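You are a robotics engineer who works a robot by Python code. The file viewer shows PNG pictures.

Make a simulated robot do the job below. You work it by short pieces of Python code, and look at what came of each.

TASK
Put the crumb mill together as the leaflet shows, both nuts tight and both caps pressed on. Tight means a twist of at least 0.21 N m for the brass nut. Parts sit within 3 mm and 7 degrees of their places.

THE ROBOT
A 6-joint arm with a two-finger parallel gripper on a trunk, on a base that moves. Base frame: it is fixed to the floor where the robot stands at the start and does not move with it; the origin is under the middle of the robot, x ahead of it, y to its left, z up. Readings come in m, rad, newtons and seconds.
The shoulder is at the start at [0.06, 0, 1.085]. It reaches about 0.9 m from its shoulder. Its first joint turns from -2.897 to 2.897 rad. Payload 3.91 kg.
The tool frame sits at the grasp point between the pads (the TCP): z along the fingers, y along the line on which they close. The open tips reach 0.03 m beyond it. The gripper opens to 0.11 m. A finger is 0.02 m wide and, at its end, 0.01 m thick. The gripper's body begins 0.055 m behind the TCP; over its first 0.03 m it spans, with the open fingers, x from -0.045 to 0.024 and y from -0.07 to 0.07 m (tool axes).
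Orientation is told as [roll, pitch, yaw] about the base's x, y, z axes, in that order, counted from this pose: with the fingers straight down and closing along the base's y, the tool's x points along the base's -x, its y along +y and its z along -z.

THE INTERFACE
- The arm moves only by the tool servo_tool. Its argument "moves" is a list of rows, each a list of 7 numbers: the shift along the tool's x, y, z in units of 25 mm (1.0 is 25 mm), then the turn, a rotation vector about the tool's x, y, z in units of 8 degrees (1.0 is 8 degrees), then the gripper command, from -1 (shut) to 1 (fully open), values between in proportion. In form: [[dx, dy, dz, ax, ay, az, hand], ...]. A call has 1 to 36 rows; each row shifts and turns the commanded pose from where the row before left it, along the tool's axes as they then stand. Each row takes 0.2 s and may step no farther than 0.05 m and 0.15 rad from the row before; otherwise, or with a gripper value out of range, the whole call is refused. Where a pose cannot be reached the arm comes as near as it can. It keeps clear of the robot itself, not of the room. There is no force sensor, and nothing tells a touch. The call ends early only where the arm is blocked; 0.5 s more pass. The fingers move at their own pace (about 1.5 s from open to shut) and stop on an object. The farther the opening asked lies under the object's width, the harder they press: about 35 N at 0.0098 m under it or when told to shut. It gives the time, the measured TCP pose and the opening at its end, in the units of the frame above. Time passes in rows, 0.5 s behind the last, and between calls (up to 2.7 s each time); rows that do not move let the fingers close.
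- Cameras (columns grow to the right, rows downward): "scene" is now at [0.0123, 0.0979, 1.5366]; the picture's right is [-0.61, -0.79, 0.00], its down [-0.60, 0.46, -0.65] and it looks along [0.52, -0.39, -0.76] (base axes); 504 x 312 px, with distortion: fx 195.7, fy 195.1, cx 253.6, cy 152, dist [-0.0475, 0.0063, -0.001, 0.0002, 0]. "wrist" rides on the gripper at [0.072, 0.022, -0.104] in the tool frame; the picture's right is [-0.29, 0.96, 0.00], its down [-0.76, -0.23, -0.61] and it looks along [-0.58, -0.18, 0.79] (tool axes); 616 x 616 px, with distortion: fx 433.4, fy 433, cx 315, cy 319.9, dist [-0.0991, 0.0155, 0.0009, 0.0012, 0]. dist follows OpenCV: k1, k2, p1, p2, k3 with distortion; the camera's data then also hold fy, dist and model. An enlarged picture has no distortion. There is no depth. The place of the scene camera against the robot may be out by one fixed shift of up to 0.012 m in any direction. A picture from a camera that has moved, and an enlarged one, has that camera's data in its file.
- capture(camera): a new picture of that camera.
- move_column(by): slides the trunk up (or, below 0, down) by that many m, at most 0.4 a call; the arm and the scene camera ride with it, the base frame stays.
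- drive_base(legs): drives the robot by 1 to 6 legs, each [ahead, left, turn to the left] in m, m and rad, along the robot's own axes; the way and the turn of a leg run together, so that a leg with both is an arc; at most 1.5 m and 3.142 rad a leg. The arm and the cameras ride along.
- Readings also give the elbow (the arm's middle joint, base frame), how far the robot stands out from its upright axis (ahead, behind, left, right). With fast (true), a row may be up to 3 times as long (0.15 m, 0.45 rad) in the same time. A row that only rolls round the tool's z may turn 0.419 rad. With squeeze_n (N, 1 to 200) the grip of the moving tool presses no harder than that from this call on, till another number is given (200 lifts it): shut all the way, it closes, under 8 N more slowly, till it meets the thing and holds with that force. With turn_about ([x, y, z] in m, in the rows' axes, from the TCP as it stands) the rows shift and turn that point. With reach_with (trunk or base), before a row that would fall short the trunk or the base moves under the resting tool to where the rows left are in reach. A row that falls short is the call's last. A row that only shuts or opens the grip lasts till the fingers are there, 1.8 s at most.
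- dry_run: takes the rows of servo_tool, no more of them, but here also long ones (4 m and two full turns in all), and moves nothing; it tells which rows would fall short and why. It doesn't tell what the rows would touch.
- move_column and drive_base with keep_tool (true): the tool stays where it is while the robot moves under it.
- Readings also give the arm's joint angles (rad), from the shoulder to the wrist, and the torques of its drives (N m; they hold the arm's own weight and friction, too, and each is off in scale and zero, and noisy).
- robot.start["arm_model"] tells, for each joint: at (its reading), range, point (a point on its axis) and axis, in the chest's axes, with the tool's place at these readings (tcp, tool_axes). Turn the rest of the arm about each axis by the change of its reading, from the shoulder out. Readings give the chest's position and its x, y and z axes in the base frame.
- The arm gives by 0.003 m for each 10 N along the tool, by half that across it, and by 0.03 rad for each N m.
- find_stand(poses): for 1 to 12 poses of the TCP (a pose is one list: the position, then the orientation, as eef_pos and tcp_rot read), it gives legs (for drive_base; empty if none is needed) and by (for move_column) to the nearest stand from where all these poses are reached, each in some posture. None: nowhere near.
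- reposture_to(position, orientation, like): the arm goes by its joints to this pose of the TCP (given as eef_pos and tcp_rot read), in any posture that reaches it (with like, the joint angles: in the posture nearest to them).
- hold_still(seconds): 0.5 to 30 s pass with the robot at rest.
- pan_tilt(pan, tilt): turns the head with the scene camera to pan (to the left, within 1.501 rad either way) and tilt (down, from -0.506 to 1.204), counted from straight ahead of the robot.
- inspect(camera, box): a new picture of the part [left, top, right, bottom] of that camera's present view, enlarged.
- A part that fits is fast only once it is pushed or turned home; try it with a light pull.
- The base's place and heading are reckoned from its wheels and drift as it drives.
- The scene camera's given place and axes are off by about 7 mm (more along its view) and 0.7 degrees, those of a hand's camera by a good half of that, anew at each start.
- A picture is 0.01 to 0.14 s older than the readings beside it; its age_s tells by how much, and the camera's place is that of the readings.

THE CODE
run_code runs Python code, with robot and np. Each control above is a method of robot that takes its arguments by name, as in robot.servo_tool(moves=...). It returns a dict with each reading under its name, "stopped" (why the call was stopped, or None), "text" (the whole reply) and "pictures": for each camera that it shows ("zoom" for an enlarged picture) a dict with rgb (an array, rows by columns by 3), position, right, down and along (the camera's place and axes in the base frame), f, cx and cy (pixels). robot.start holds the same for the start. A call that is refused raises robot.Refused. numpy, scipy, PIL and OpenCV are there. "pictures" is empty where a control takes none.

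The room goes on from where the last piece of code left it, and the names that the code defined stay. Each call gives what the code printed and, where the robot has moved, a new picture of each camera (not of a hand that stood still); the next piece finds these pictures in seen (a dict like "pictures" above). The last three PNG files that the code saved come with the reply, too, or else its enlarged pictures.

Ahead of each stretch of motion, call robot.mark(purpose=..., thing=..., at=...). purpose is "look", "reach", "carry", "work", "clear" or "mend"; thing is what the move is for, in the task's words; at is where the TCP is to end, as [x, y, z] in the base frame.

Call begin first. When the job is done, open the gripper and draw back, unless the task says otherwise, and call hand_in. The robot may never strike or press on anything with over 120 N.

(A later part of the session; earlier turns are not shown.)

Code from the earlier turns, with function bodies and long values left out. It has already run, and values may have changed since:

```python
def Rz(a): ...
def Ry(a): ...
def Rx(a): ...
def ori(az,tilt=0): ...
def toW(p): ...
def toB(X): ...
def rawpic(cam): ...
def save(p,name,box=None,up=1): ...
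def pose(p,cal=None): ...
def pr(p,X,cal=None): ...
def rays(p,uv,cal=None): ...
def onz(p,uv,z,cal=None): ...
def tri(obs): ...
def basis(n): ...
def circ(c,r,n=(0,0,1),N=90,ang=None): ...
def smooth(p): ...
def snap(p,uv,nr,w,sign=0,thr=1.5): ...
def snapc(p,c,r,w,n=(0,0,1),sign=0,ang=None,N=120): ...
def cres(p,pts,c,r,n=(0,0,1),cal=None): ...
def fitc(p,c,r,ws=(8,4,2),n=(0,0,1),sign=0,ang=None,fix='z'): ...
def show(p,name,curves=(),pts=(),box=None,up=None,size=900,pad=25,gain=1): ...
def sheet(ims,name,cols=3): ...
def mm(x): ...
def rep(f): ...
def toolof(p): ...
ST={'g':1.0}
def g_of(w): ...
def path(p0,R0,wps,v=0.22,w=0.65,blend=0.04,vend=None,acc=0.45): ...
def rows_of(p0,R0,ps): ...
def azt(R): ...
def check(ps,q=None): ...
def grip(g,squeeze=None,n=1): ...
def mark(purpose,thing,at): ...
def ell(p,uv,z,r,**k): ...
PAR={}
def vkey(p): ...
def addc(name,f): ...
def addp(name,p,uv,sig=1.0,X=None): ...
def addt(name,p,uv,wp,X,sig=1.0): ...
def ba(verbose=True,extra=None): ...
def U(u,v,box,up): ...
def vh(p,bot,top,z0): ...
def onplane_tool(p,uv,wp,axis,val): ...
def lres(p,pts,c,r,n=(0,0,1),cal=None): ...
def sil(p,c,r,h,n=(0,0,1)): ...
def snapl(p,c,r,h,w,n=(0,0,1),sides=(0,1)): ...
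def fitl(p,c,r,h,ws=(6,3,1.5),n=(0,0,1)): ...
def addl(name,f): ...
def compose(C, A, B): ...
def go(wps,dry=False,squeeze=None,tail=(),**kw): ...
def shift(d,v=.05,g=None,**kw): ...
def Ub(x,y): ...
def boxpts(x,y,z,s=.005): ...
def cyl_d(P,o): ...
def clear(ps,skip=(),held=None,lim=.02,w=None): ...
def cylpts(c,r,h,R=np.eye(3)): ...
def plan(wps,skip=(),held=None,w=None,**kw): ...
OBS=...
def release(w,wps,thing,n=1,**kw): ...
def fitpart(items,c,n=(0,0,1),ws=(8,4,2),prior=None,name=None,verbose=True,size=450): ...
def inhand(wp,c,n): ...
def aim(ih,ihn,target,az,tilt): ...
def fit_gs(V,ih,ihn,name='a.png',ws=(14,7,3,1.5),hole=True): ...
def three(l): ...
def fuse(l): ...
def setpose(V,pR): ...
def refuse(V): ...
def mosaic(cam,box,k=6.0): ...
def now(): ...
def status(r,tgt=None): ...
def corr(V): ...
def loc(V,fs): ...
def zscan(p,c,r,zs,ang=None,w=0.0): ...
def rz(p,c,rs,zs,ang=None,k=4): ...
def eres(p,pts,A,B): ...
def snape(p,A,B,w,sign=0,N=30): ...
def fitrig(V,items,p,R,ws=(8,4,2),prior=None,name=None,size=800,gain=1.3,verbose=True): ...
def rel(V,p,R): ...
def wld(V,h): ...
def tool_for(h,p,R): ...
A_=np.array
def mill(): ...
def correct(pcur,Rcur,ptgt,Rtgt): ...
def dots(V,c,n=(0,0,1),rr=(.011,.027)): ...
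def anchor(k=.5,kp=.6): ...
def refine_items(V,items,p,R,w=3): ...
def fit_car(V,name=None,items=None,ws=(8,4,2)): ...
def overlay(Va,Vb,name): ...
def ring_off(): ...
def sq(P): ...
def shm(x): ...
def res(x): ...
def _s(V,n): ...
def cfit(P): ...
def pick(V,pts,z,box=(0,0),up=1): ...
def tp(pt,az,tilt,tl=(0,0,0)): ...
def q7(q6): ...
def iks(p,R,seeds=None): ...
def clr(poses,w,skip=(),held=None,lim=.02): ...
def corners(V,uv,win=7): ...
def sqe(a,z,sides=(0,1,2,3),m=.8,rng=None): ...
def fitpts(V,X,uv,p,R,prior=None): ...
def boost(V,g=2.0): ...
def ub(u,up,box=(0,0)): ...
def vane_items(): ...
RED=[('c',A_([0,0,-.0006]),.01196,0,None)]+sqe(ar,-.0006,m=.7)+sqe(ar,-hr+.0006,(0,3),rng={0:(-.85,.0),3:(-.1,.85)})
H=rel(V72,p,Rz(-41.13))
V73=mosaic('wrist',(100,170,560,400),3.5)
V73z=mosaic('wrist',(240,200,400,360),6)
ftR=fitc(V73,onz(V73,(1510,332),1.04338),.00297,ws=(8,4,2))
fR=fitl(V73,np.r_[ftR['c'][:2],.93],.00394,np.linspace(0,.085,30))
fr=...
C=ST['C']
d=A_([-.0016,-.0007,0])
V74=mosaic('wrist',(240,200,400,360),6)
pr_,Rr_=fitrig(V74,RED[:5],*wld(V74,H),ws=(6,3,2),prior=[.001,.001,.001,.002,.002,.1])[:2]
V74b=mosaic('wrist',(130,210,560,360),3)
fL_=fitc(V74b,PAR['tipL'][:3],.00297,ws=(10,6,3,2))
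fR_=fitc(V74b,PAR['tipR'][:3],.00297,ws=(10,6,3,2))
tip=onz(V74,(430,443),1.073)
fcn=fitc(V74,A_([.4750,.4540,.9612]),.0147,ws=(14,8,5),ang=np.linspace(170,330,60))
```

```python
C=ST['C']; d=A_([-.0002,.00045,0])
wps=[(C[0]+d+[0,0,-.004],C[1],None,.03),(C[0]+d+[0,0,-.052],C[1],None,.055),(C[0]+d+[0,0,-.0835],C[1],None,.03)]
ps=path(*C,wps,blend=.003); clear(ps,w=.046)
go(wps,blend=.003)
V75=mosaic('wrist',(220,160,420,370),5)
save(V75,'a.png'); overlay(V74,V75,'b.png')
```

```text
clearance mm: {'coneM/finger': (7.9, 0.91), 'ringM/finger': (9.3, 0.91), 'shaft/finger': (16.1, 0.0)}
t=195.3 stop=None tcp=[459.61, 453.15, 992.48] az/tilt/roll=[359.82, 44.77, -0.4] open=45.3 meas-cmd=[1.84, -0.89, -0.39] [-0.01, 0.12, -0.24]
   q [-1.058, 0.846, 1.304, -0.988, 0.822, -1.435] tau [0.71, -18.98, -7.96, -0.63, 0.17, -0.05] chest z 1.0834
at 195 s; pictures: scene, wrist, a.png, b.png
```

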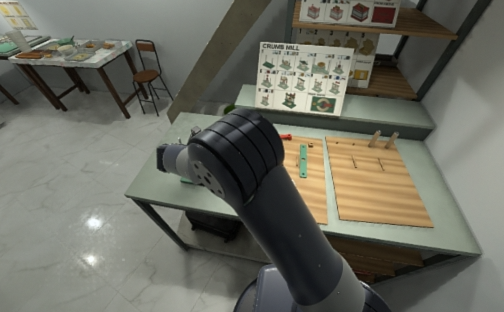

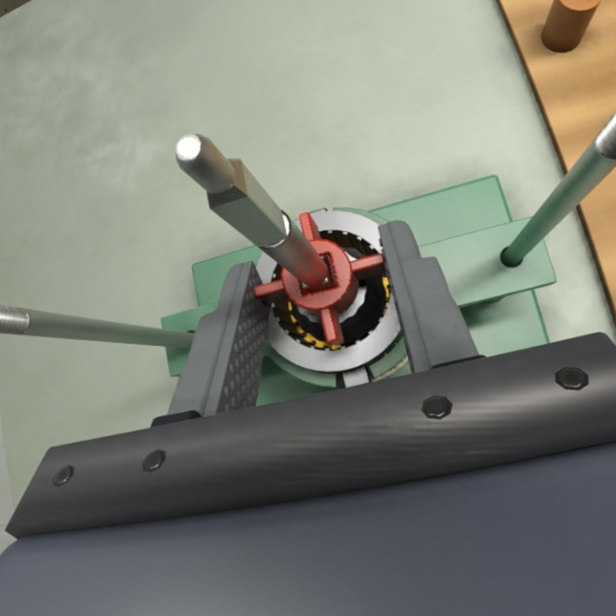

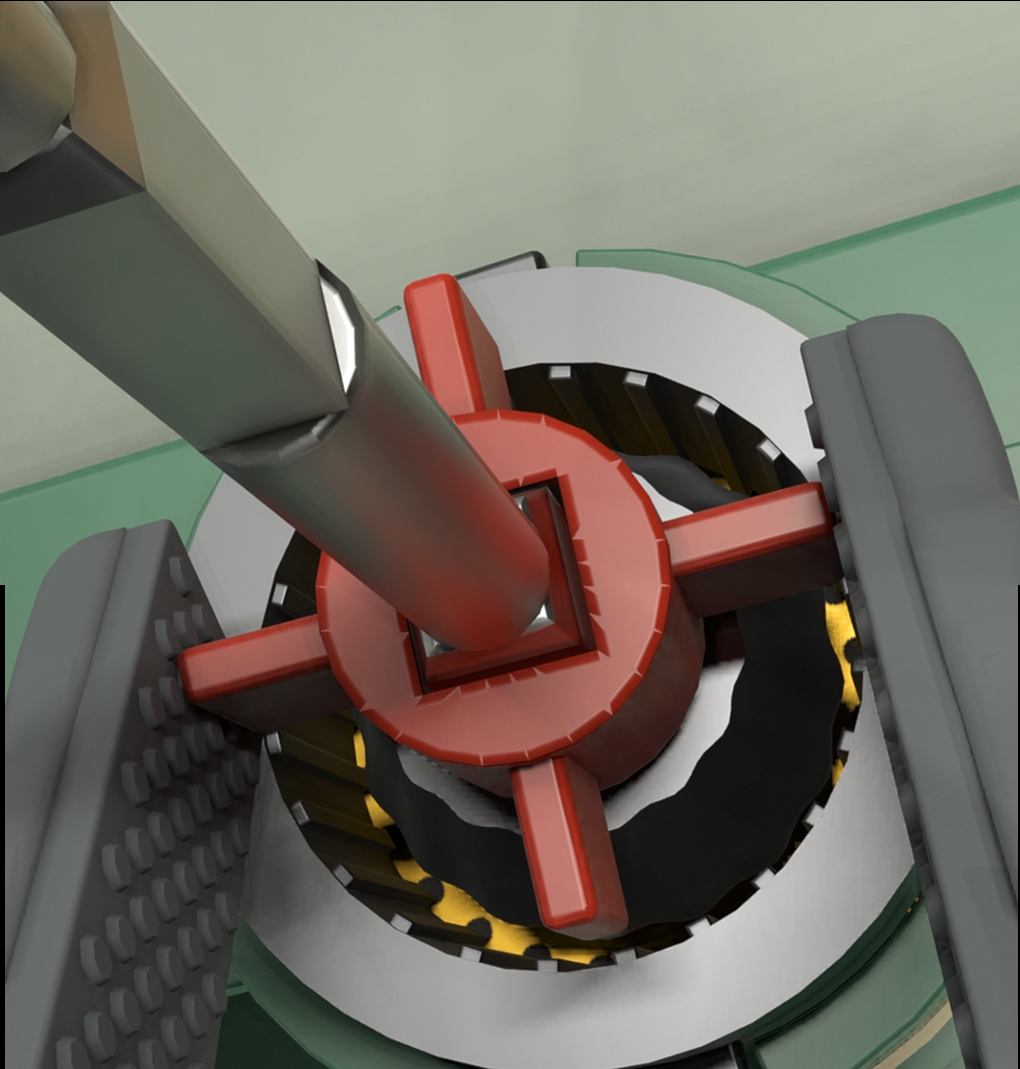

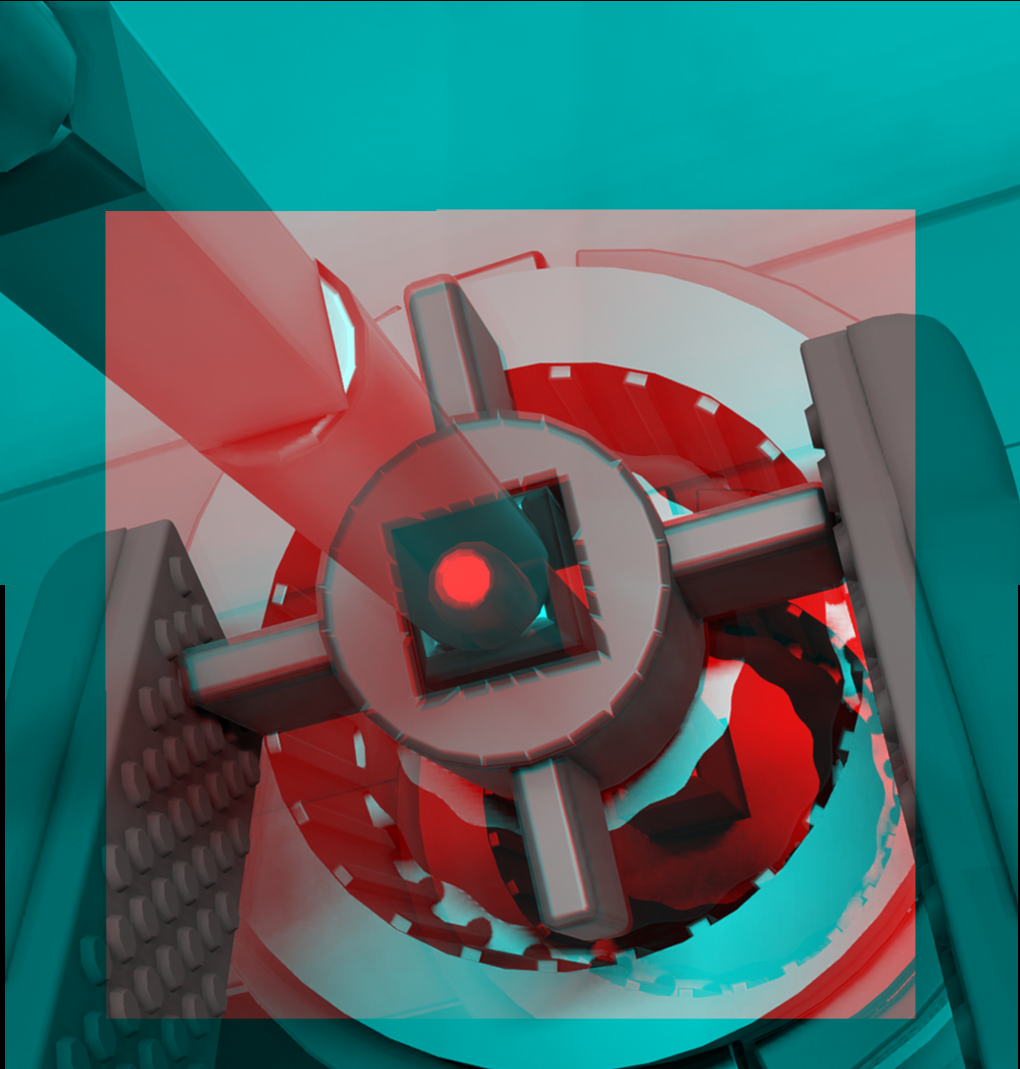

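```python
OBS['redM']=(.4748,.4548,.023,0,.985)
S1=A_([.7725,-.2612,.941]); S2=A_([.7784,-.341,.941])
for S in (S1,S2):
  for tilt in (40,50):
    for az in (305,320,335):
        a_=tp(S-[0,0,.014],az,tilt,(0,0,.014)); b_=(a_[0]+[0,0,.03],a_[1]); print(mm(S[:2]),tilt,az,iks(*a_)[:1],iks(*b_)[:1])
for rod in ('rodL','rodR'):
  for tilt,az in ((50,5),(45,5),(45,350)):
    X=np.r_[PAR[rod][:2],1.0183-.014]; a_=tp(X,az,tilt,(0,0,.014)); b_=(a_[0]+[0,0,.13],a_[1]); print(rod,tilt,az,iks(*a_)[:1],iks(*b_)[:1]); clr([b_,a_],.034,lim=.03)
```

```text
[772.5, -261.2] 40 305 [array([ 0.23,  1.25,  0.63, -0.63,  0.81, -2.07])] [array([ 0.23,  1.21,  0.62, -0.61,  0.85, -2.11])]
[772.5, -261.2] 40 320 [array([ 0.28,  1.19,  0.77, -0.49,  0.59, -2.4 ])] [array([ 0.28,  1.14,  0.76, -0.45,  0.64, -2.44])]
[772.5, -261.2] 40 335 [array([ 0.34,  1.16,  0.82, -0.14,  0.47, -2.94])] [array([ 0.34,  1.11,  0.82, -0.13,  0.52, -2.95])]
[772.5, -261.2] 50 305 [array([ 0.2 ,  1.23,  0.76, -0.97,  0.69, -1.75])] [array([ 0.2 ,  1.18,  0.76, -0.93,  0.72, -1.81])]
[772.5, -261.2] 50 320 [array([ 0.26,  1.16,  0.91, -0.95,  0.41, -1.94])] [array([ 0.26,  1.11,  0.91, -0.86,  0.44, -2.03])]
[772.5, -261.2] 50 335 [array([ 0.33,  1.13,  0.97, -0.45,  0.18, -2.63])] [array([ 0.33,  1.08,  0.97, -0.36,  0.23, -2.72])]
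[778.4, -341.0] 40 305 [array([ 0.34,  1.37,  0.39, -0.51,  0.85, -2.29])] [array([ 0.34,  1.33,  0.38, -0.49,  0.9 , -2.32])]
[778.4, -341.0] 40 320 [array([ 0.39,  1.3 ,  0.54, -0.32,  0.66, -2.65])] [array([ 0.39,  1.26,  0.53, -0.3 ,  0.71, -2.67])]
[778.4, -341.0] 40 335 [] []
[778.4, -341.0] 50 305 [array([ 0.32,  1.32,  0.58, -0.84,  0.66, -1.98])] [array([ 0.32,  1.27,  0.58, -0.79,  0.69, -2.03])]
[778.4, -341.0] 50 320 [array([ 0.38,  1.25,  0.72, -0.66,  0.4 , -2.31])] [array([ 0.38,  1.2 ,  0.72, -0.6 ,  0.44, -2.38])]
[778.4, -341.0] 50 335 [] []
rodL 50 5 [array([-1.13,  0.96,  1.04, -1.01,  0.9 , -1.53])] [array([-1.13,  0.82,  0.9 , -0.85,  1.07, -1.81])]
clearance mm: {'rodL/finger': (12.8, 0.73), 'shaft/body': (22.7, 0.91), 'redM/finger': (29.8, 0.91)}
rodL 45 5 [array([-1.11,  0.96,  1.  , -0.87,  0.91, -1.66])] [array([-1.11,  0.83,  0.83, -0.73,  1.12, -1.91])]
clearance mm: {'rodL/finger': (12.8, 0.55), 'shaft/body': (17.1, 0.91)}
rodL 45 350 [array([-1.14,  1.07,  0.8 , -0.83,  1.18, -1.54])] [array([-1.14,  0.96,  0.6 , -0.77,  1.39, -1.76])]
clearance mm: {'rodL/finger': (12.8, 0.55), 'redM/finger': (29.6, 0.91)}
rodR 50 5 [array([-0.97,  0.67,  1.62, -1.3 ,  0.66, -1.25])] [array([-0.97,  0.45,  1.48, -0.95,  0.81, -1.72])]
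clearance mm: {'rodR/finger': (12.8, 0.73), 'redM/finger': (29.7, 0.91)}
rodR 45 5 [array([-0.95,  0.65,  1.58, -1.1 ,  0.64, -1.45])] [array([-0.95,  0.46,  1.43, -0.79,  0.85, -1.86])]
clearance mm: {'rodR/finger': (12.8, 0.55), 'shaft/body': (29.0, 0.91), 'redM/finger': (29.8, 0.91)}
rodR 45 350 [array([-0.99,  0.72,  1.45, -0.99,  0.89, -1.34])] [array([-0.99,  0.54,  1.3 , -0.82,  1.09, -1.65])]
clearance mm: {'shaft/body': (9.1, 0.91), 'rodR/finger': (12.7, 0.55), 'redM/finger': (29.0, 0.91)}
at 195 s; pictures: none, as the robot has not moved
```

```python
C=ST['C']; back=C[0]-C[1][:,2]*.065+[0,0,.01]
ps=path(*C,[(back,C[1],g_of(.058),.15)]); clear(ps,w=.058)
release(.058,[(back,C[1],g_of(.058),.15)],'red stirrer')
V76=mosaic('wrist',(220,100,450,330),5); save(V76,'a.png')
pg,Rg=tp(S1-[0,0,.014],312,48,(0,0,.014))
anchor(kp=.5)
wps=[(A_([.40,.38,1.085]),ori(352,46),g_of(.05)),(A_([.50,.12,1.06]),ori(335,47),g_of(.045)),(pg-Rg[:,2]*.07,Rg,g_of(.04)),(pg-Rg[:,2]*.022,Rg,g_of(.04),.08)]
plan(wps,blend=.05)
```

```text
clearance mm: {'redM/finger': (5.3, 0.0), 'ringM/finger': (17.3, 0.0), 'coneM/finger': (18.3, 0.0)}
t=197.0 stop=None tcp=[414.77, 453.98, 1050.6] az/tilt/roll=[359.86, 44.79, -0.38] open=58.2 meas-cmd=[2.87, 0.32, 1.67] [-0.04, 0.09, -0.2]
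   q [-1.138, 0.71, 1.346, -0.918, 0.932, -1.482] tau [0.39, -18.2, -8.97, -0.67, 0.2, -0.05] chest z 1.0834
23 rows
[[-1.14  0.69  1.37 -0.92  0.94 -1.47  0.    0.03]
 [-1.11  0.55  1.52 -0.94  1.   -1.4   0.    0.08]
 [-0.98  0.46  1.67 -0.98  0.95 -1.35  0.    0.08]
 [-0.8   0.4   1.79 -1.05  0.86 -1.33  0.    0.09]
 [-0.6   0.38  1.85 -1.12  0.76 -1.33  0.    0.1 ]
 [-0.39  0.44  1.82 -1.19  0.66 -1.35  0.    0.1 ]
 [-0.2   0.55  1.72 -1.22  0.58 -1.39  0.    0.09]
 [-0.05  0.68  1.56 -1.2   0.54 -1.47  0.    0.09]
 [ 0.08  0.83  1.34 -1.11  0.54 -1.6   0.    0.11]
 [ 0.17  0.98  1.09 -0.98  0.58 -1.77  0.    0.12]
 [ 0.2   1.07  0.98 -0.94  0.58 -1.83  0.    0.05]
 [ 0.22  1.14  0.9  -0.92  0.58 -1.86  0.    0.03]] max err/step 0.0 0.13
every row is in reach
clearance mm: {'ss1/finger': (9.9, 0.98)}
at 197 s; pictures: scene, wrist, a.png
```

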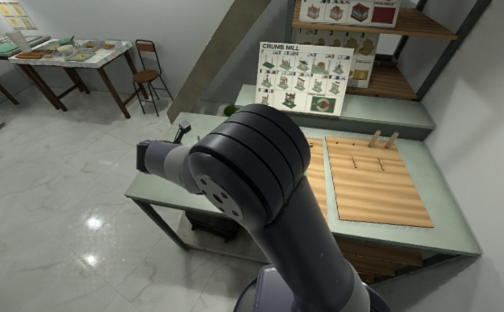

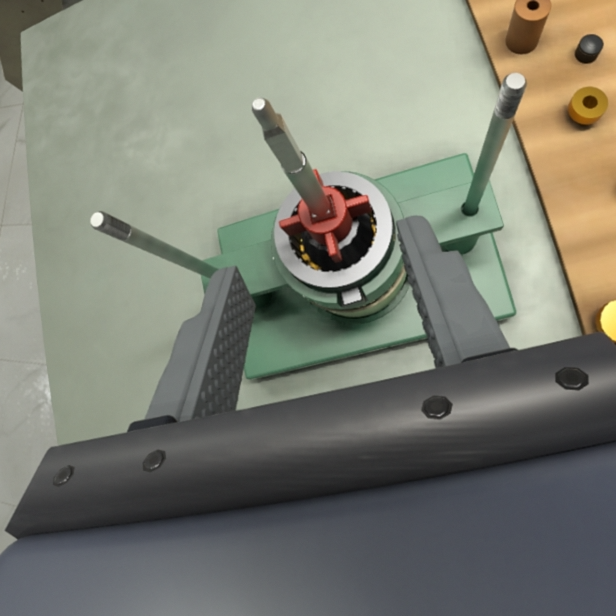

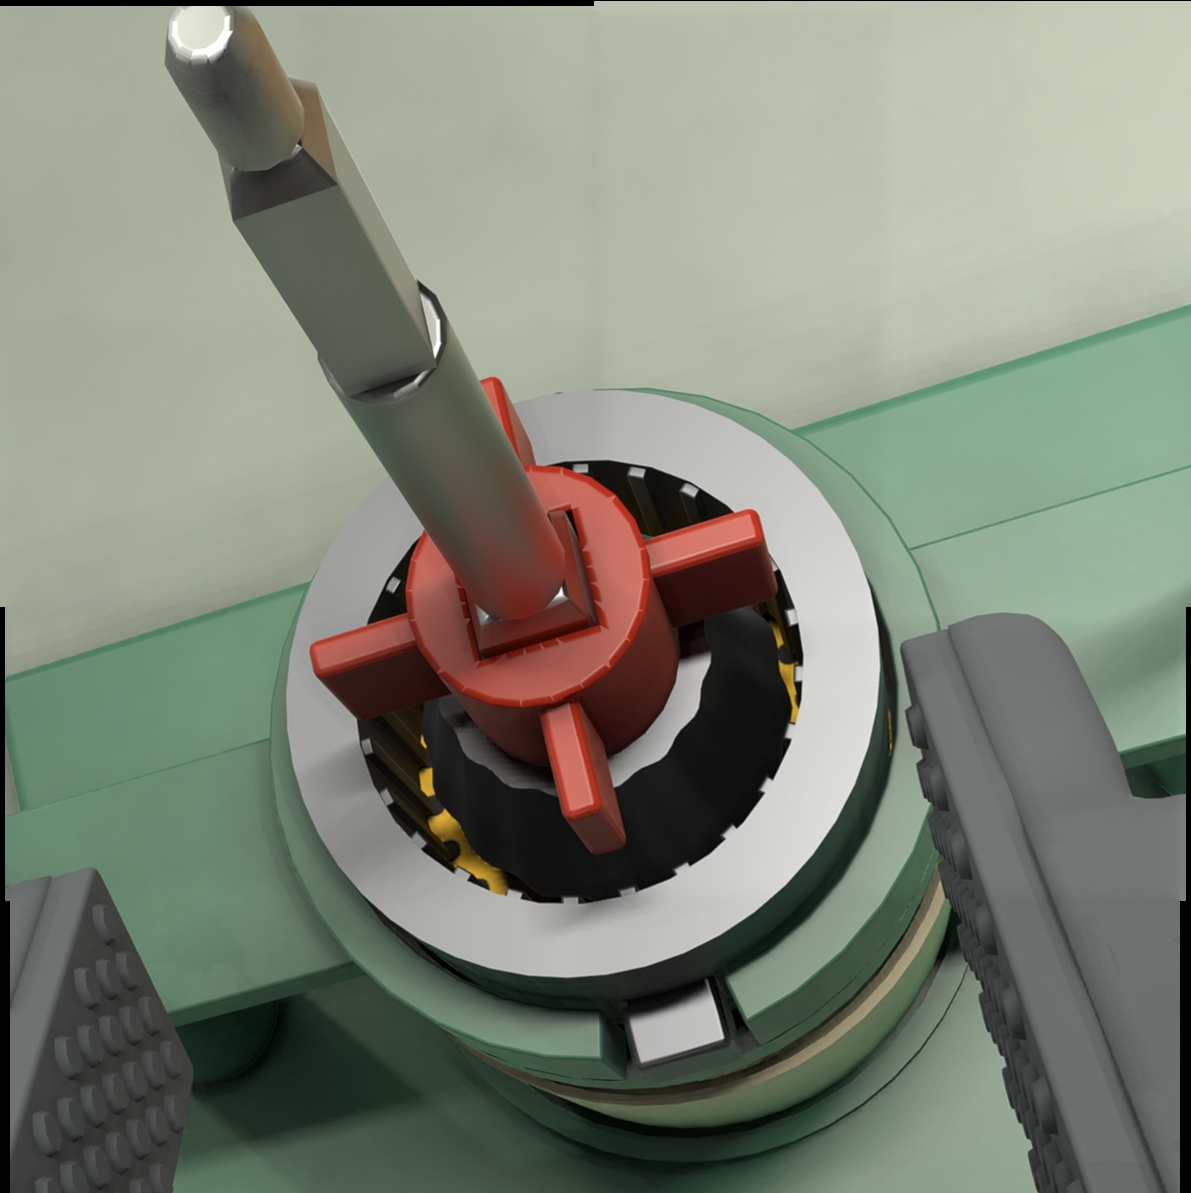

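```python
mark('reach','steel spacer',pg)
go(wps,blend=.05)
V77=mosaic('wrist',(200,150,450,380),5); save(V77,'a.png')
M77=mosaic('scene',(232,122,332,226),6); save(M77,'b.png',up=2.4)
```

```text
t=202.7 stop=None tcp=[755.19, -241.19, 951.16] az/tilt/roll=[312.02, 48.0, -0.14] open=40.0 meas-cmd=[0.59, 0.13, 0.07] [0.09, -0.1, 0.02]
   q [0.213, 1.136, 0.895, -0.92, 0.576, -1.857] tau [1.01, -23.37, -9.31, -0.57, -0.2, 0.0] chest z 1.0853
at 203 s; pictures: scene, wrist, a.png, b.png
```

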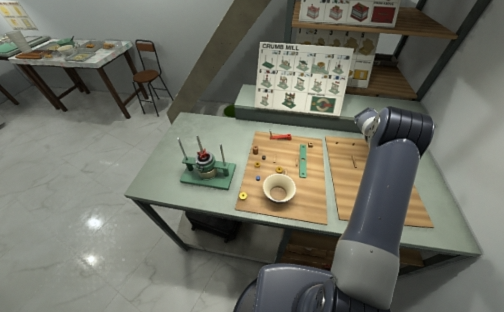

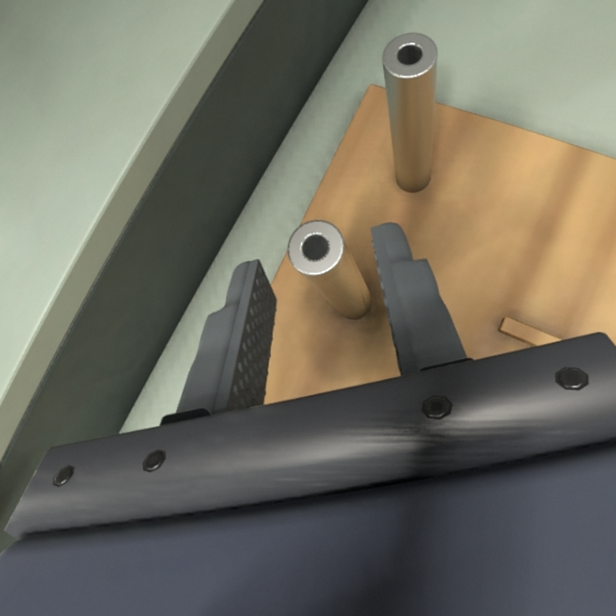

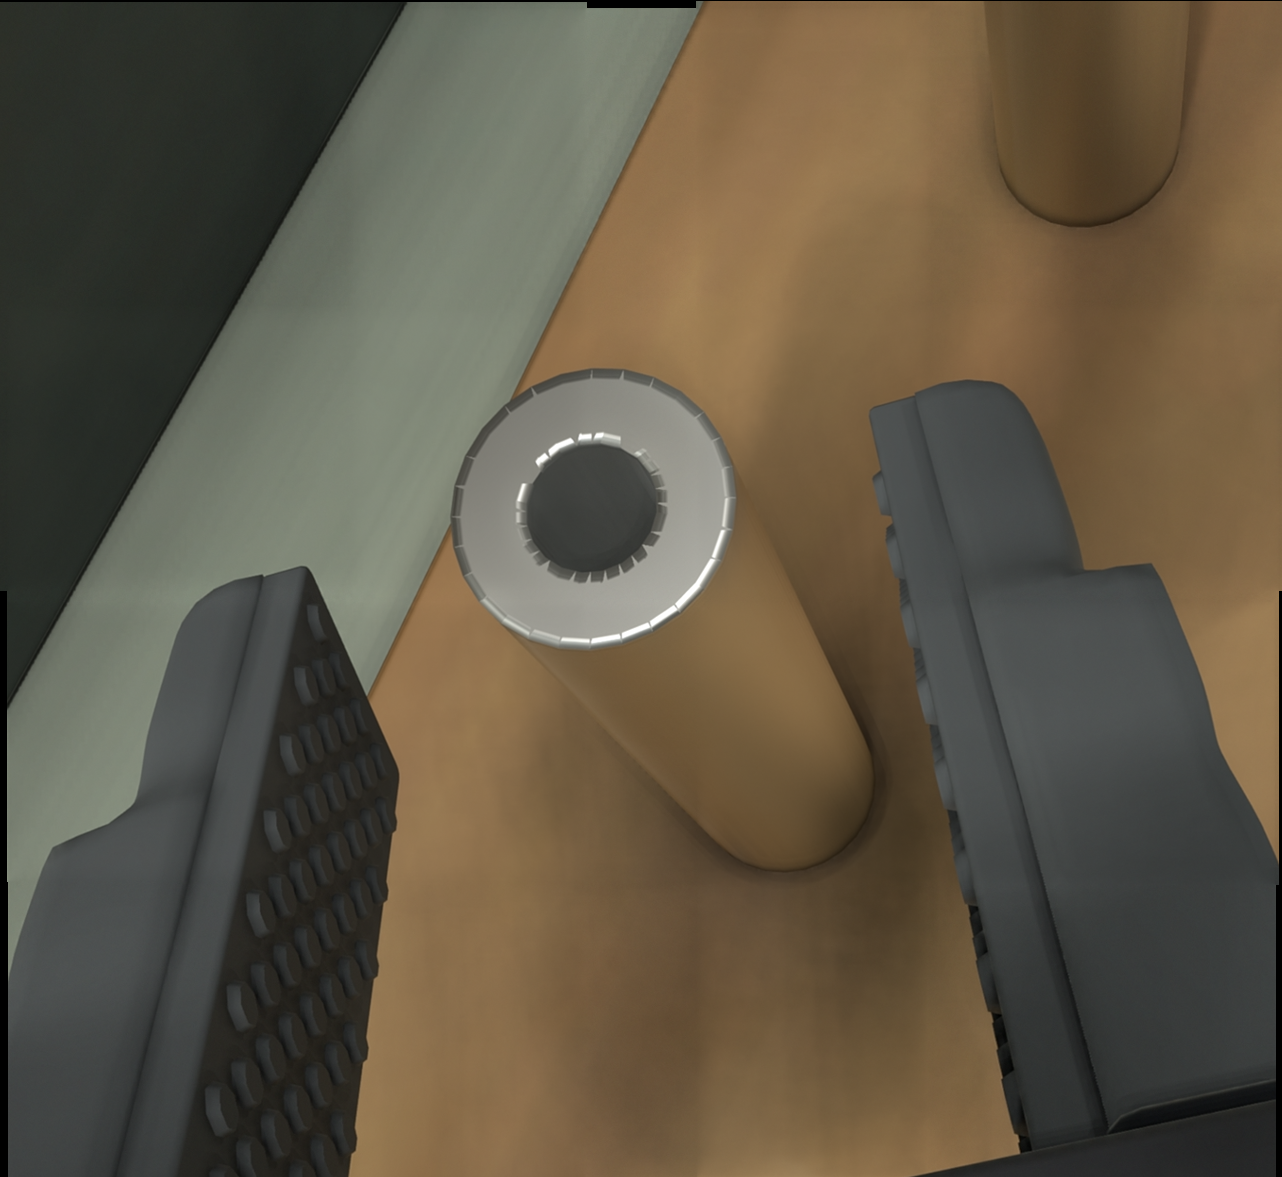

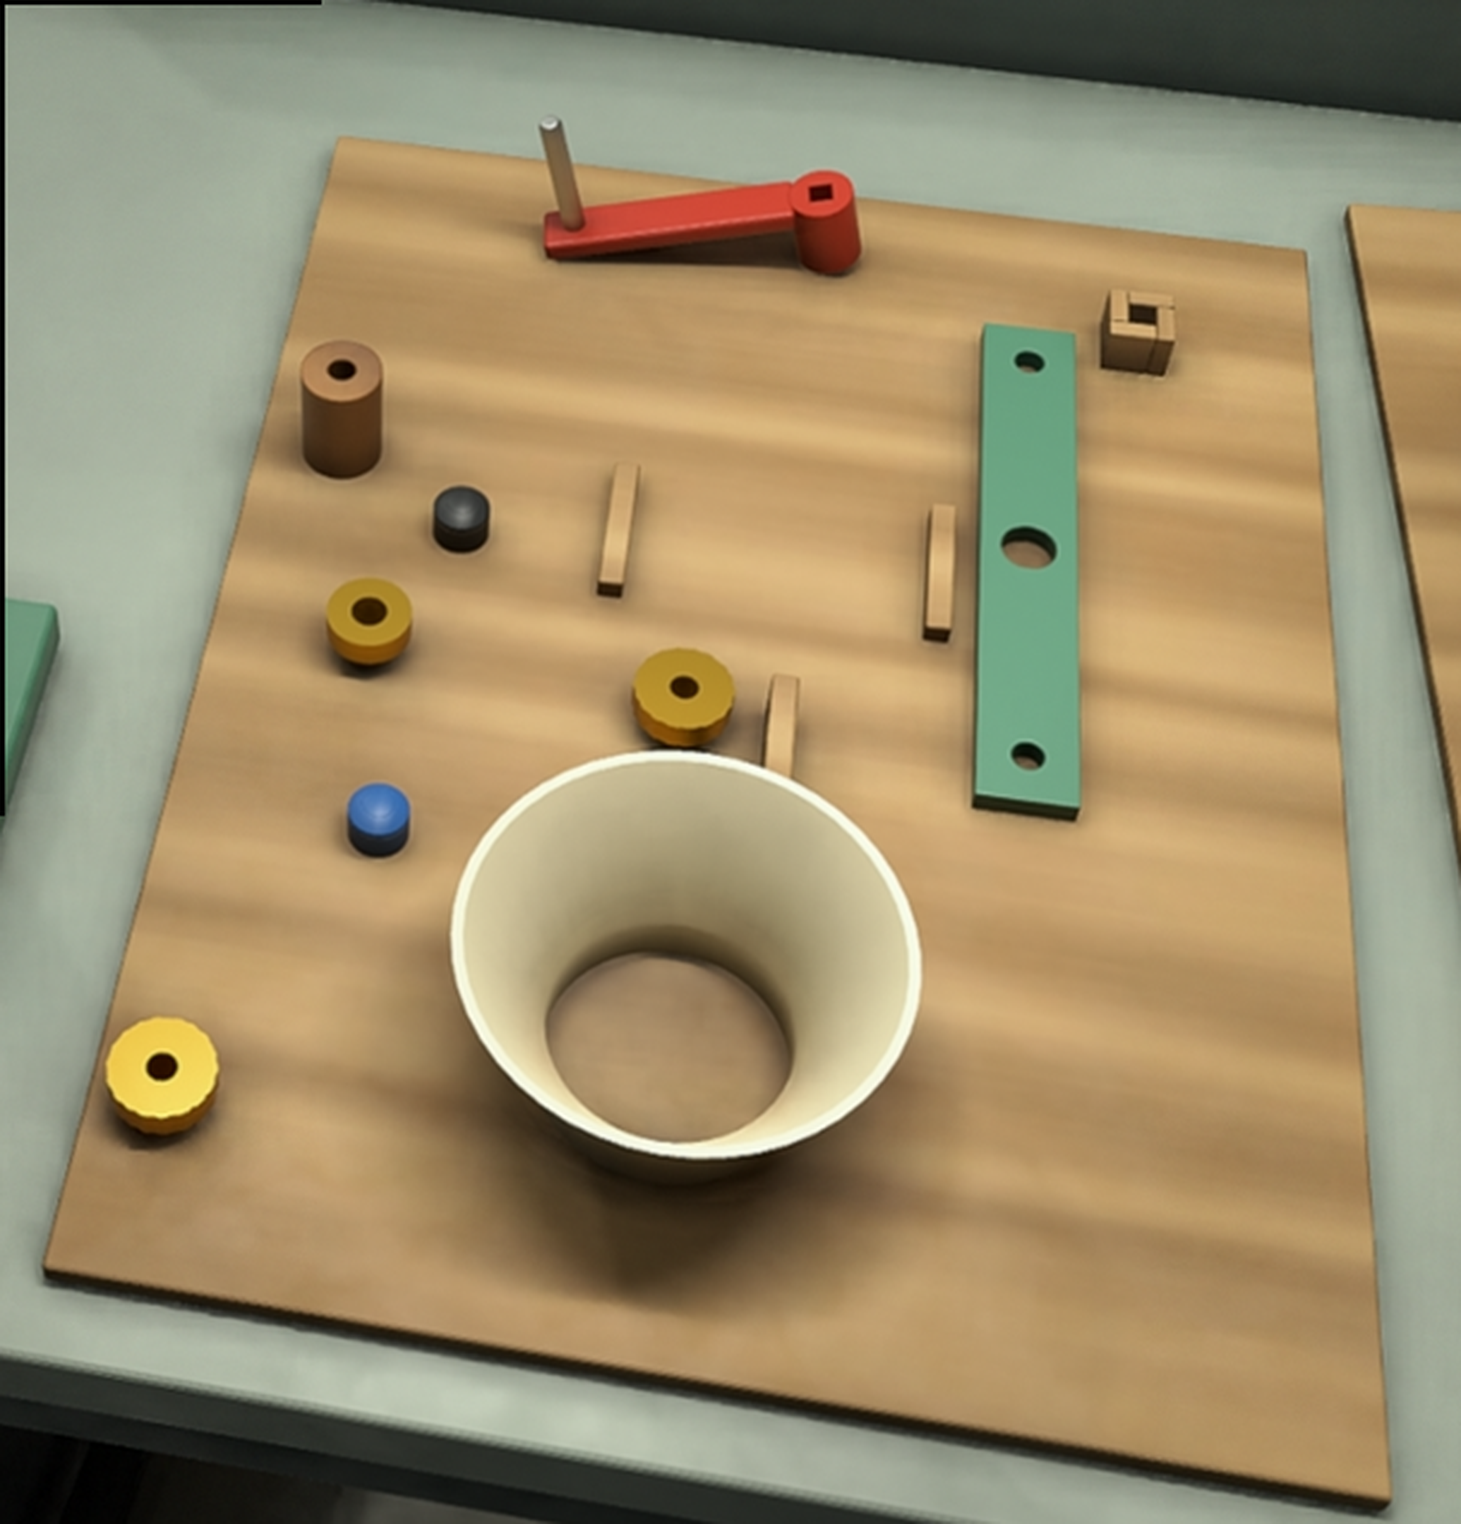

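```python
fo=fitc(V77,onz(V77,(594,508),.9404),.01,ws=(8,4,2),fix='r',ang=None); print(mm(fo['c']))
fb=fitc(V77,fo['c'],.0046,ws=(6,3,2)); print('bore',mm(fb['c']),fb['r'])
ff=fitc(V77,np.r_[fo['c'][:2],.8454],.01,ws=(10,5,2),ang=np.linspace(100,230,40),fix='r'); print('foot',mm(ff['c']))
Ls=.096
SS=[('c',A_([0,0,-.0006]),.01,0,None),('c',A_([0,0,-Ls+.0006]),.01,0,np.linspace(-200,-90,30)+360),('l',A_([0,0,-.09]),.01,np.linspace(0,.08,30),(0,1))]
p,R=fitrig(V77,SS,fo['c']+[0,0,.0006],np.eye(3),ws=(8,4,2),name='a.png')[:2]
Vs2=mosaic('wrist',(370,20,450,200),6)
f2=fitc(Vs2,S2-[0,0,.0006],.01,ws=(14,8,4,2),fix='r'); print('ss2',mm(f2['c']))
```

```text
[772.71, -261.54, 939.9]
bore [772.53, -261.46, 939.9] 0.004640133761900794
foot [773.49, -261.81, 836.32]
rig [772.04, -261.25, 941.98] yaw 0.00 lean [ 0.29 -0.15] [(57, 0.72, -0.1), (12, 0.75, -0.0), (60, 0.8, 0.0)]
ss2 [779.79, -344.15, 937.47]
at 203 s; pictures: a.png
```

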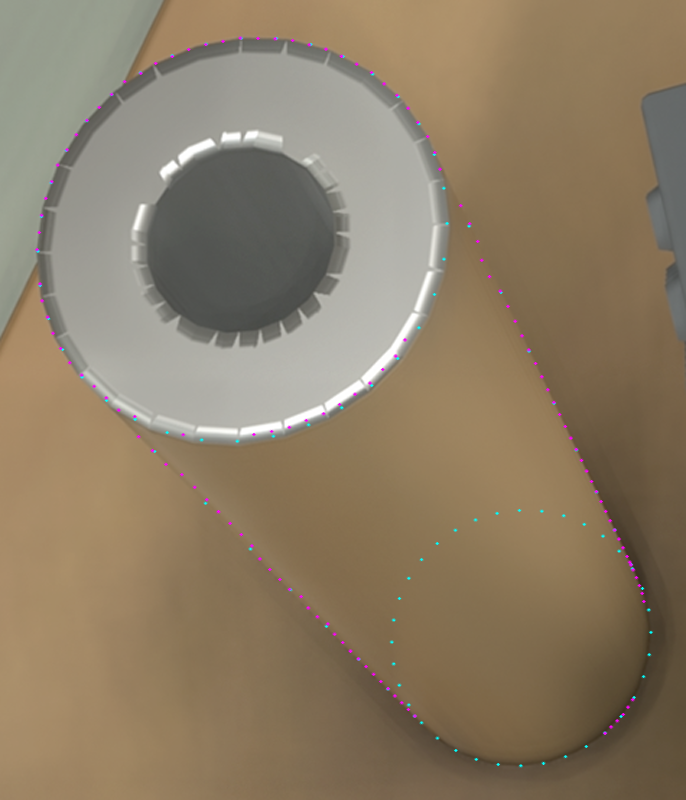

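```python
s1=onz(V77,pr(V77,fo['c'])[0],.9404)+[0,0,.0006]; print(mm(s1))
tpos,tR=toolof(V77)
d=s1-[0,0,.015]-tR@A_([0,-.0003,.014])-tpos; print(mm(d))
C=ST['C']
go([(C[0]+d,C[1],g_of(.03),.05)])
V78=mosaic('wrist',(230,220,420,380),5)
fo=fitc(V78,s1-[0,0,.0006],.00998,ws=(14,8,4,2),ang=np.linspace(-150,70,60)); print(mm(fo['c']),fo['r'],mm(rel(V78,fo['c']+[0,0,.0006-.015],np.eye(3))[0]))
save(V78,'a.png')
```

```text
[772.52, -261.44, 941.0]
[10.13, -12.74, -15.8]
t=203.6 stop=None tcp=[764.18, -254.55, 934.05] az/tilt/roll=[312.03, 47.93, -0.01] open=30.3 meas-cmd=[-0.55, -0.5, -1.24] [0.06, 0.04, 0.03]
   q [0.23, 1.197, 0.824, -0.899, 0.572, -1.892] tau [0.96, -23.8, -8.88, -0.64, -0.46, 0.04] chest z 1.0854
[772.3, -261.62, 940.4] 0.00982864368067725 [1.18, -1.3, 13.33]
at 204 s; pictures: scene, wrist, a.png
```

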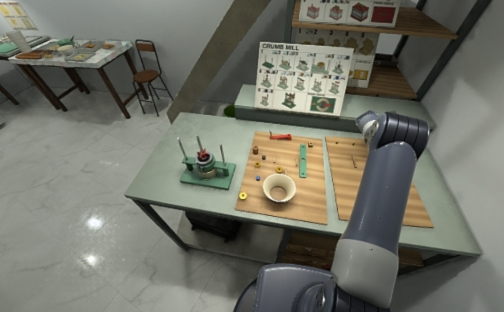

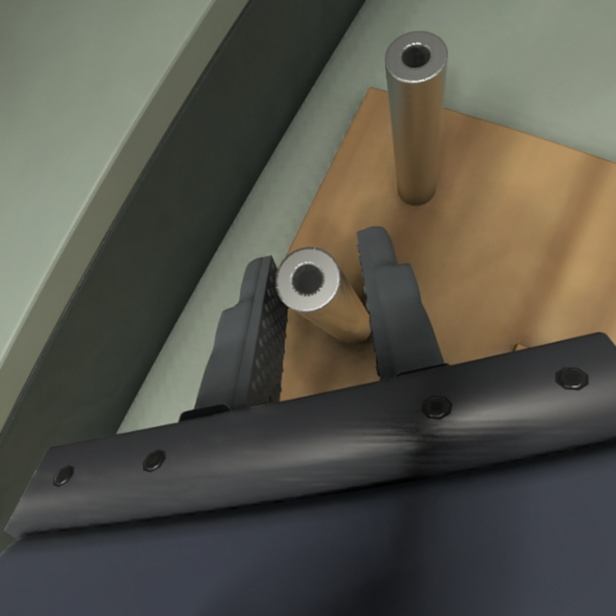

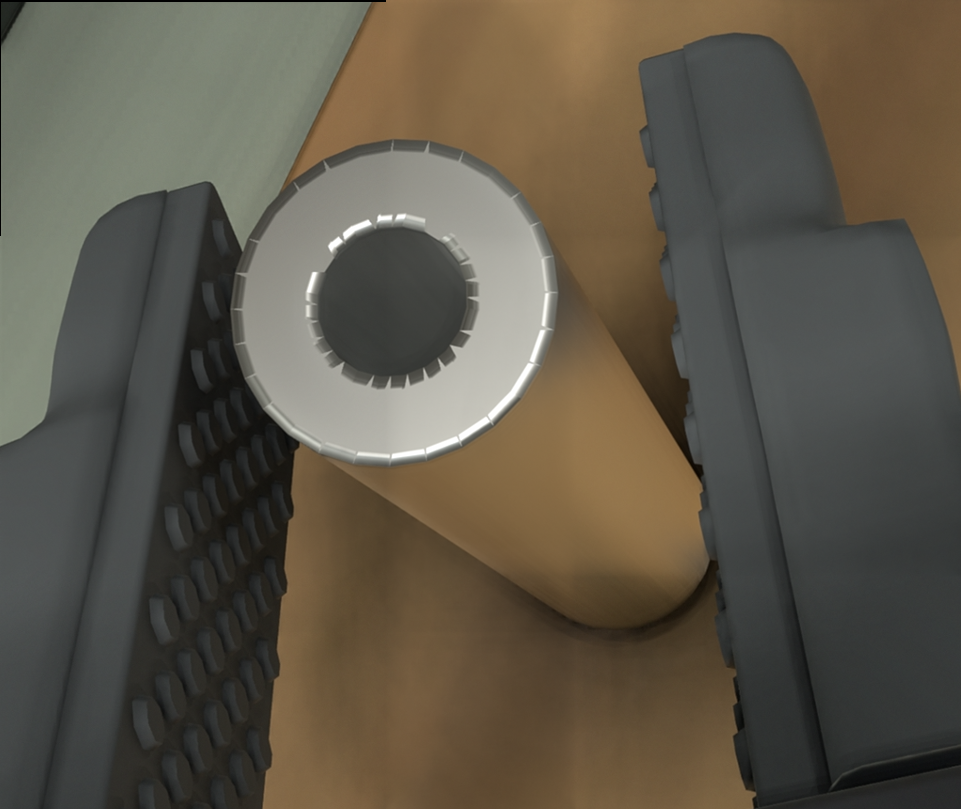

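```python
fo=fitc(V78,fo['c'],.01,ws=(4,2),ang=np.linspace(-150,70,60),fix='r'); h_=rel(V78,fo['c']+[0,0,.0006-.015],np.eye(3))[0]; print(mm(fo['c']),mm(h_))
C=ST['C']; d=C[1]@A_([0,h_[1]+.0003,0])+[0,0,0]
go([(C[0]+d,C[1],g_of(.026),.02)],tail=[g_of(.0145)])
V79=mosaic('wrist',(230,220,420,380),5)
SS=[('c',A_([0,0,-.0006]),.01,0,np.linspace(-150,70,60)),('c',A_([0,0,-.0006]),.00462,0,None,1),('c',A_([0,0,-Ls+.0006]),.01,0,np.linspace(90,200,30)),('l',A_([0,0,-.09]),.01,np.linspace(0,.06,30),(0,1))]
p,R=fitrig(V79,SS,fo['c']+[0,0,.0006],np.eye(3),ws=(14,8,4,2),name='a.png')[:2]
save(V79,'b.png')
```

```text
[771.45, -261.63, 942.0] [2.0, -0.67, 11.84]
t=204.6 stop=None tcp=[764.68, -252.9, 934.75] az/tilt/roll=[311.99, 47.81, 0.16] open=19.4 meas-cmd=[-0.32, 0.91, -0.54] [0.03, 0.25, -0.01]
   q [0.227, 1.197, 0.822, -0.895, 0.578, -1.895] tau [1.27, -23.79, -9.38, -0.41, -0.3, -0.05] chest z 1.0853
rig [773.1, -261.2, 938.21] yaw 0.00 lean [ 0.42 -0.34] [(44, 0.82, 0.0), (25, 0.52, 0.0), (10, 0.3, -0.9), (20, 0.6, 0.6)]
at 205 s; pictures: scene, wrist, a.png, b.png
```

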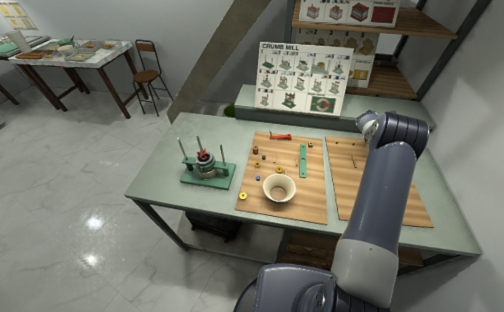

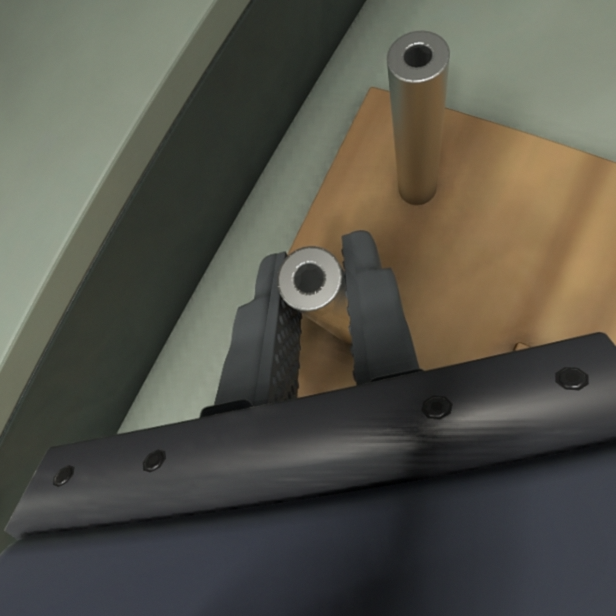

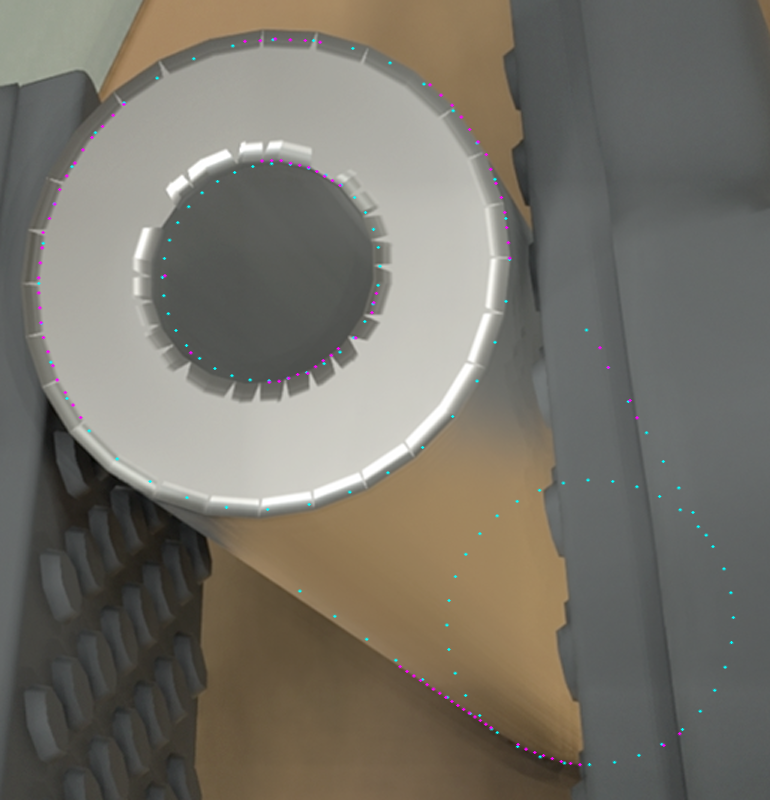

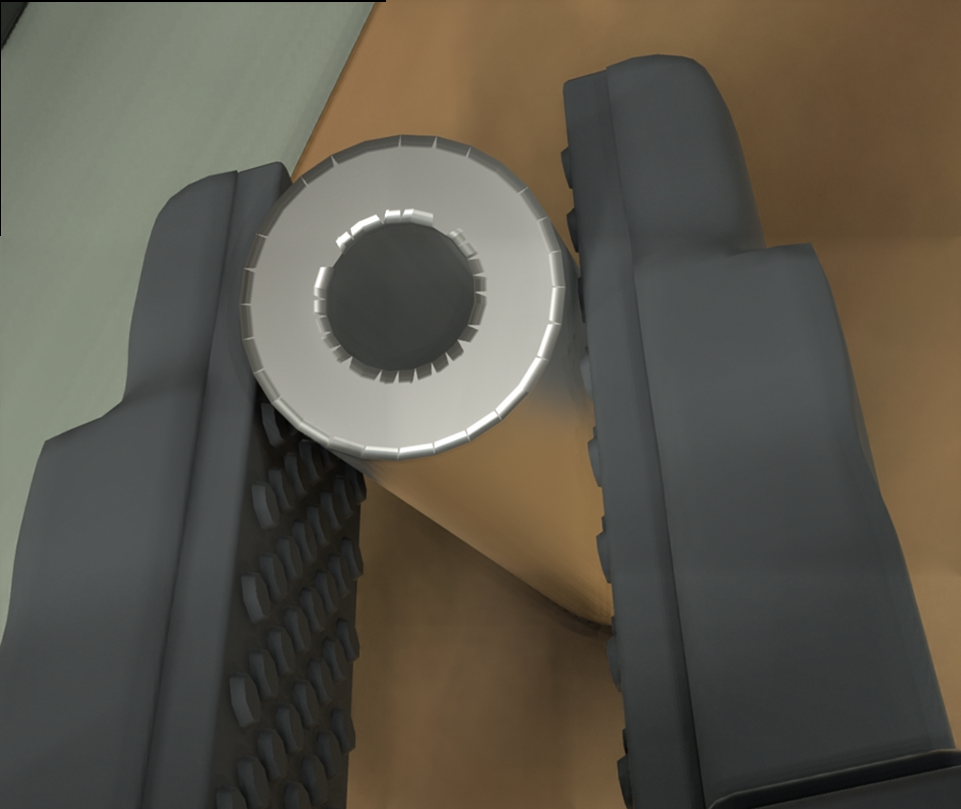

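```python
outer=[(400,134),(437,137),(470,148),(526,187),(558,249),(565,290),(559,326),(440,454),(399,461),(362,456),(256,372),(241,305),(244,269),(259,233),(302,179),(332,155)]
for z in (.9384,.9404,.9424):
    c_,r_=pick(V79,outer,z); print(mm(rel(V79,c_+[0,0,.0006-.015],np.eye(3))[0]))
c_,r_=pick(V79,outer,.9404)
fb=fitc(V79,c_,.0046,ws=(3,2)); print(mm(fb['c']),fb['r'])
SS=[('c',A_([0,0,-.0006]),r_,0,np.linspace(-130,40,60)),('c',A_([0,0,-.0006]),fb['r'],0,None),('c',A_([0,0,-Ls+.0006]),r_,0,np.linspace(70,125,20)),('l',A_([0,0,-.093]),r_,np.linspace(0,.05,30),(0,))]
for sd in (0,1):
    SS[3]=('l',A_([0,0,-.093]),r_,np.linspace(0,.05,30),(sd,))
    fitrig(V79,SS,c_+[0,0,.0006],np.eye(3),ws=(4,3,2),prior=[.001,.001,.0003,.02,.02,.001],name='ab'[sd]+'.png')
```

```text
[773.11, -260.96, 938.4] 10.24 0.07
[-0.16, -0.91, 15.83]
[772.43, -260.74, 940.4] 10.08 0.07
[0.91, -0.54, 14.03]
[771.75, -260.52, 942.4] 9.91 0.07
[1.97, -0.18, 12.23]
[772.43, -260.74, 940.4] 10.08 0.07
[772.49, -260.73, 940.4] 0.004632128744788109
rig [772.35, -260.69, 941.48] yaw -0.00 lean [0.24 0.03] [(54, 1.0, 0.2), (62, 0.97, -0.1), (15, 0.8, -0.0), (30, 1.0, 0.0)]
rig [772.36, -260.7, 941.45] yaw -0.00 lean [0.24 0.04] [(55, 0.98, 0.2), (62, 0.97, -0.1), (15, 0.8, 0.1), (3, 0.67, -0.1)]
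at 205 s; pictures: a.png, b.png
```

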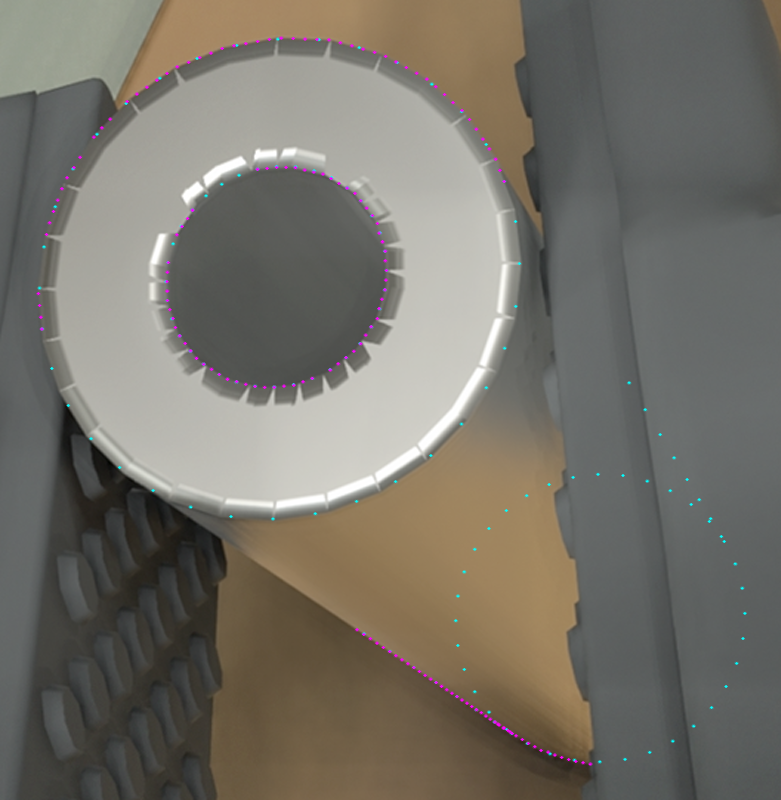

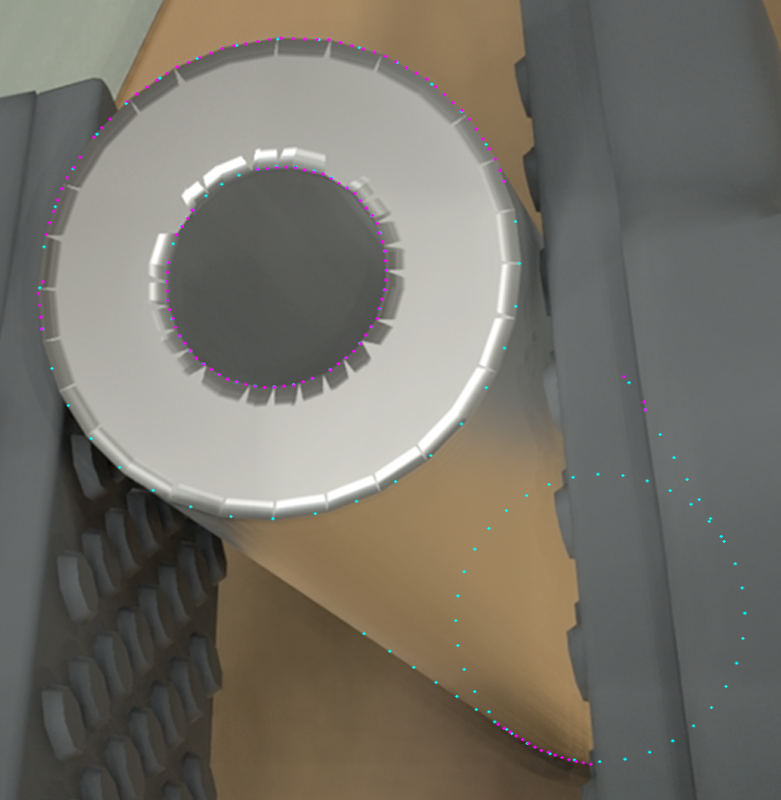

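```python
SS=[('c',A_([0,0,-.0006]),.01003,0,np.linspace(-130,40,60)),('c',A_([0,0,-.0006]),.00461,0,None),('c',A_([0,0,-Ls+.0006]),.01003,0,np.linspace(70,125,20)),('l',A_([0,0,-.093]),.01003,np.linspace(0,.05,30),(0,))]
p,R=fitrig(V79,SS,c_+[0,0,.0012],np.eye(3),ws=(4,3,2),prior=[.001,.001,.0003,.02,.02,.001])[:2]
H=rel(V79,p,R); print(mm(H[0]))
tgt=tool_for(H,np.r_[PAR['rodL'][:2],1.0434+Ls+.008],Rz(358-312)); print(mm(tgt[0]),azt(tgt[1]))
OBS.pop('ss1',None)
anchor(kp=.5); C=ST['C']
held=cylpts(H[0],.01,-Ls,H[1])
wps=[(C[0]+[0,0,.05],C[1],None,.1),(A_([.66,.05,1.10]),ori(328,48),None),(A_([.535,.44,1.155]),ori(352,48),None),(tgt[0]+[.012,-.012,.008],tgt[1],None),(tgt[0],tgt[1],None,.08)]
plan(wps,held=held,w=.02,blend=[.012,.05,.05,.02] if False else .025)
```

```text
rig [772.15, -260.63, 942.05] yaw -0.00 lean [0.2  0.04] [(54, 1.0, 0.2), (63, 0.95, -0.1), (15, 0.8, -0.0), (30, 1.0, 0.0)]
[12.62, -0.36, 3.06]
[463.31, 534.94, 1140.08] (np.float64(357.99), np.float64(47.92), np.float64(-0.01))
25 rows
[[ 0.23  1.18  0.82 -0.88  0.59 -1.92  0.    0.02]
 [ 0.22  1.12  0.84 -0.82  0.62 -1.98  0.    0.03]
 [ 0.14  0.98  1.02 -0.88  0.61 -1.9   0.    0.11]
 [ 0.02  0.84  1.19 -0.93  0.63 -1.81  0.    0.08]
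 [-0.11  0.72  1.29 -0.94  0.68 -1.77  0.    0.07]
 [-0.26  0.64  1.34 -0.92  0.75 -1.75  0.    0.08]
 [-0.42  0.6   1.36 -0.92  0.82 -1.72  0.    0.08]
 [-0.58  0.6   1.32 -0.9   0.9  -1.7   0.    0.08]
 [-0.73  0.63  1.23 -0.88  0.98 -1.71  0.    0.07]
 [-0.86  0.7   1.08 -0.85  1.06 -1.75  0.    0.08]
 [-0.99  0.79  0.91 -0.82  1.14 -1.79  0.    0.08]
 [-1.1   0.86  0.81 -0.81  1.19 -1.8   0.    0.05]
 [-1.14  0.89  0.77 -0.82  1.22 -1.78  0.    0.01]] max err/step 0.0 0.11
every row is in reach
clearance mm: {'rodL/held': (8.6, 0.98), 'table/held': (13.1, 0.0)}
at 205 s; pictures: scene, wrist
```

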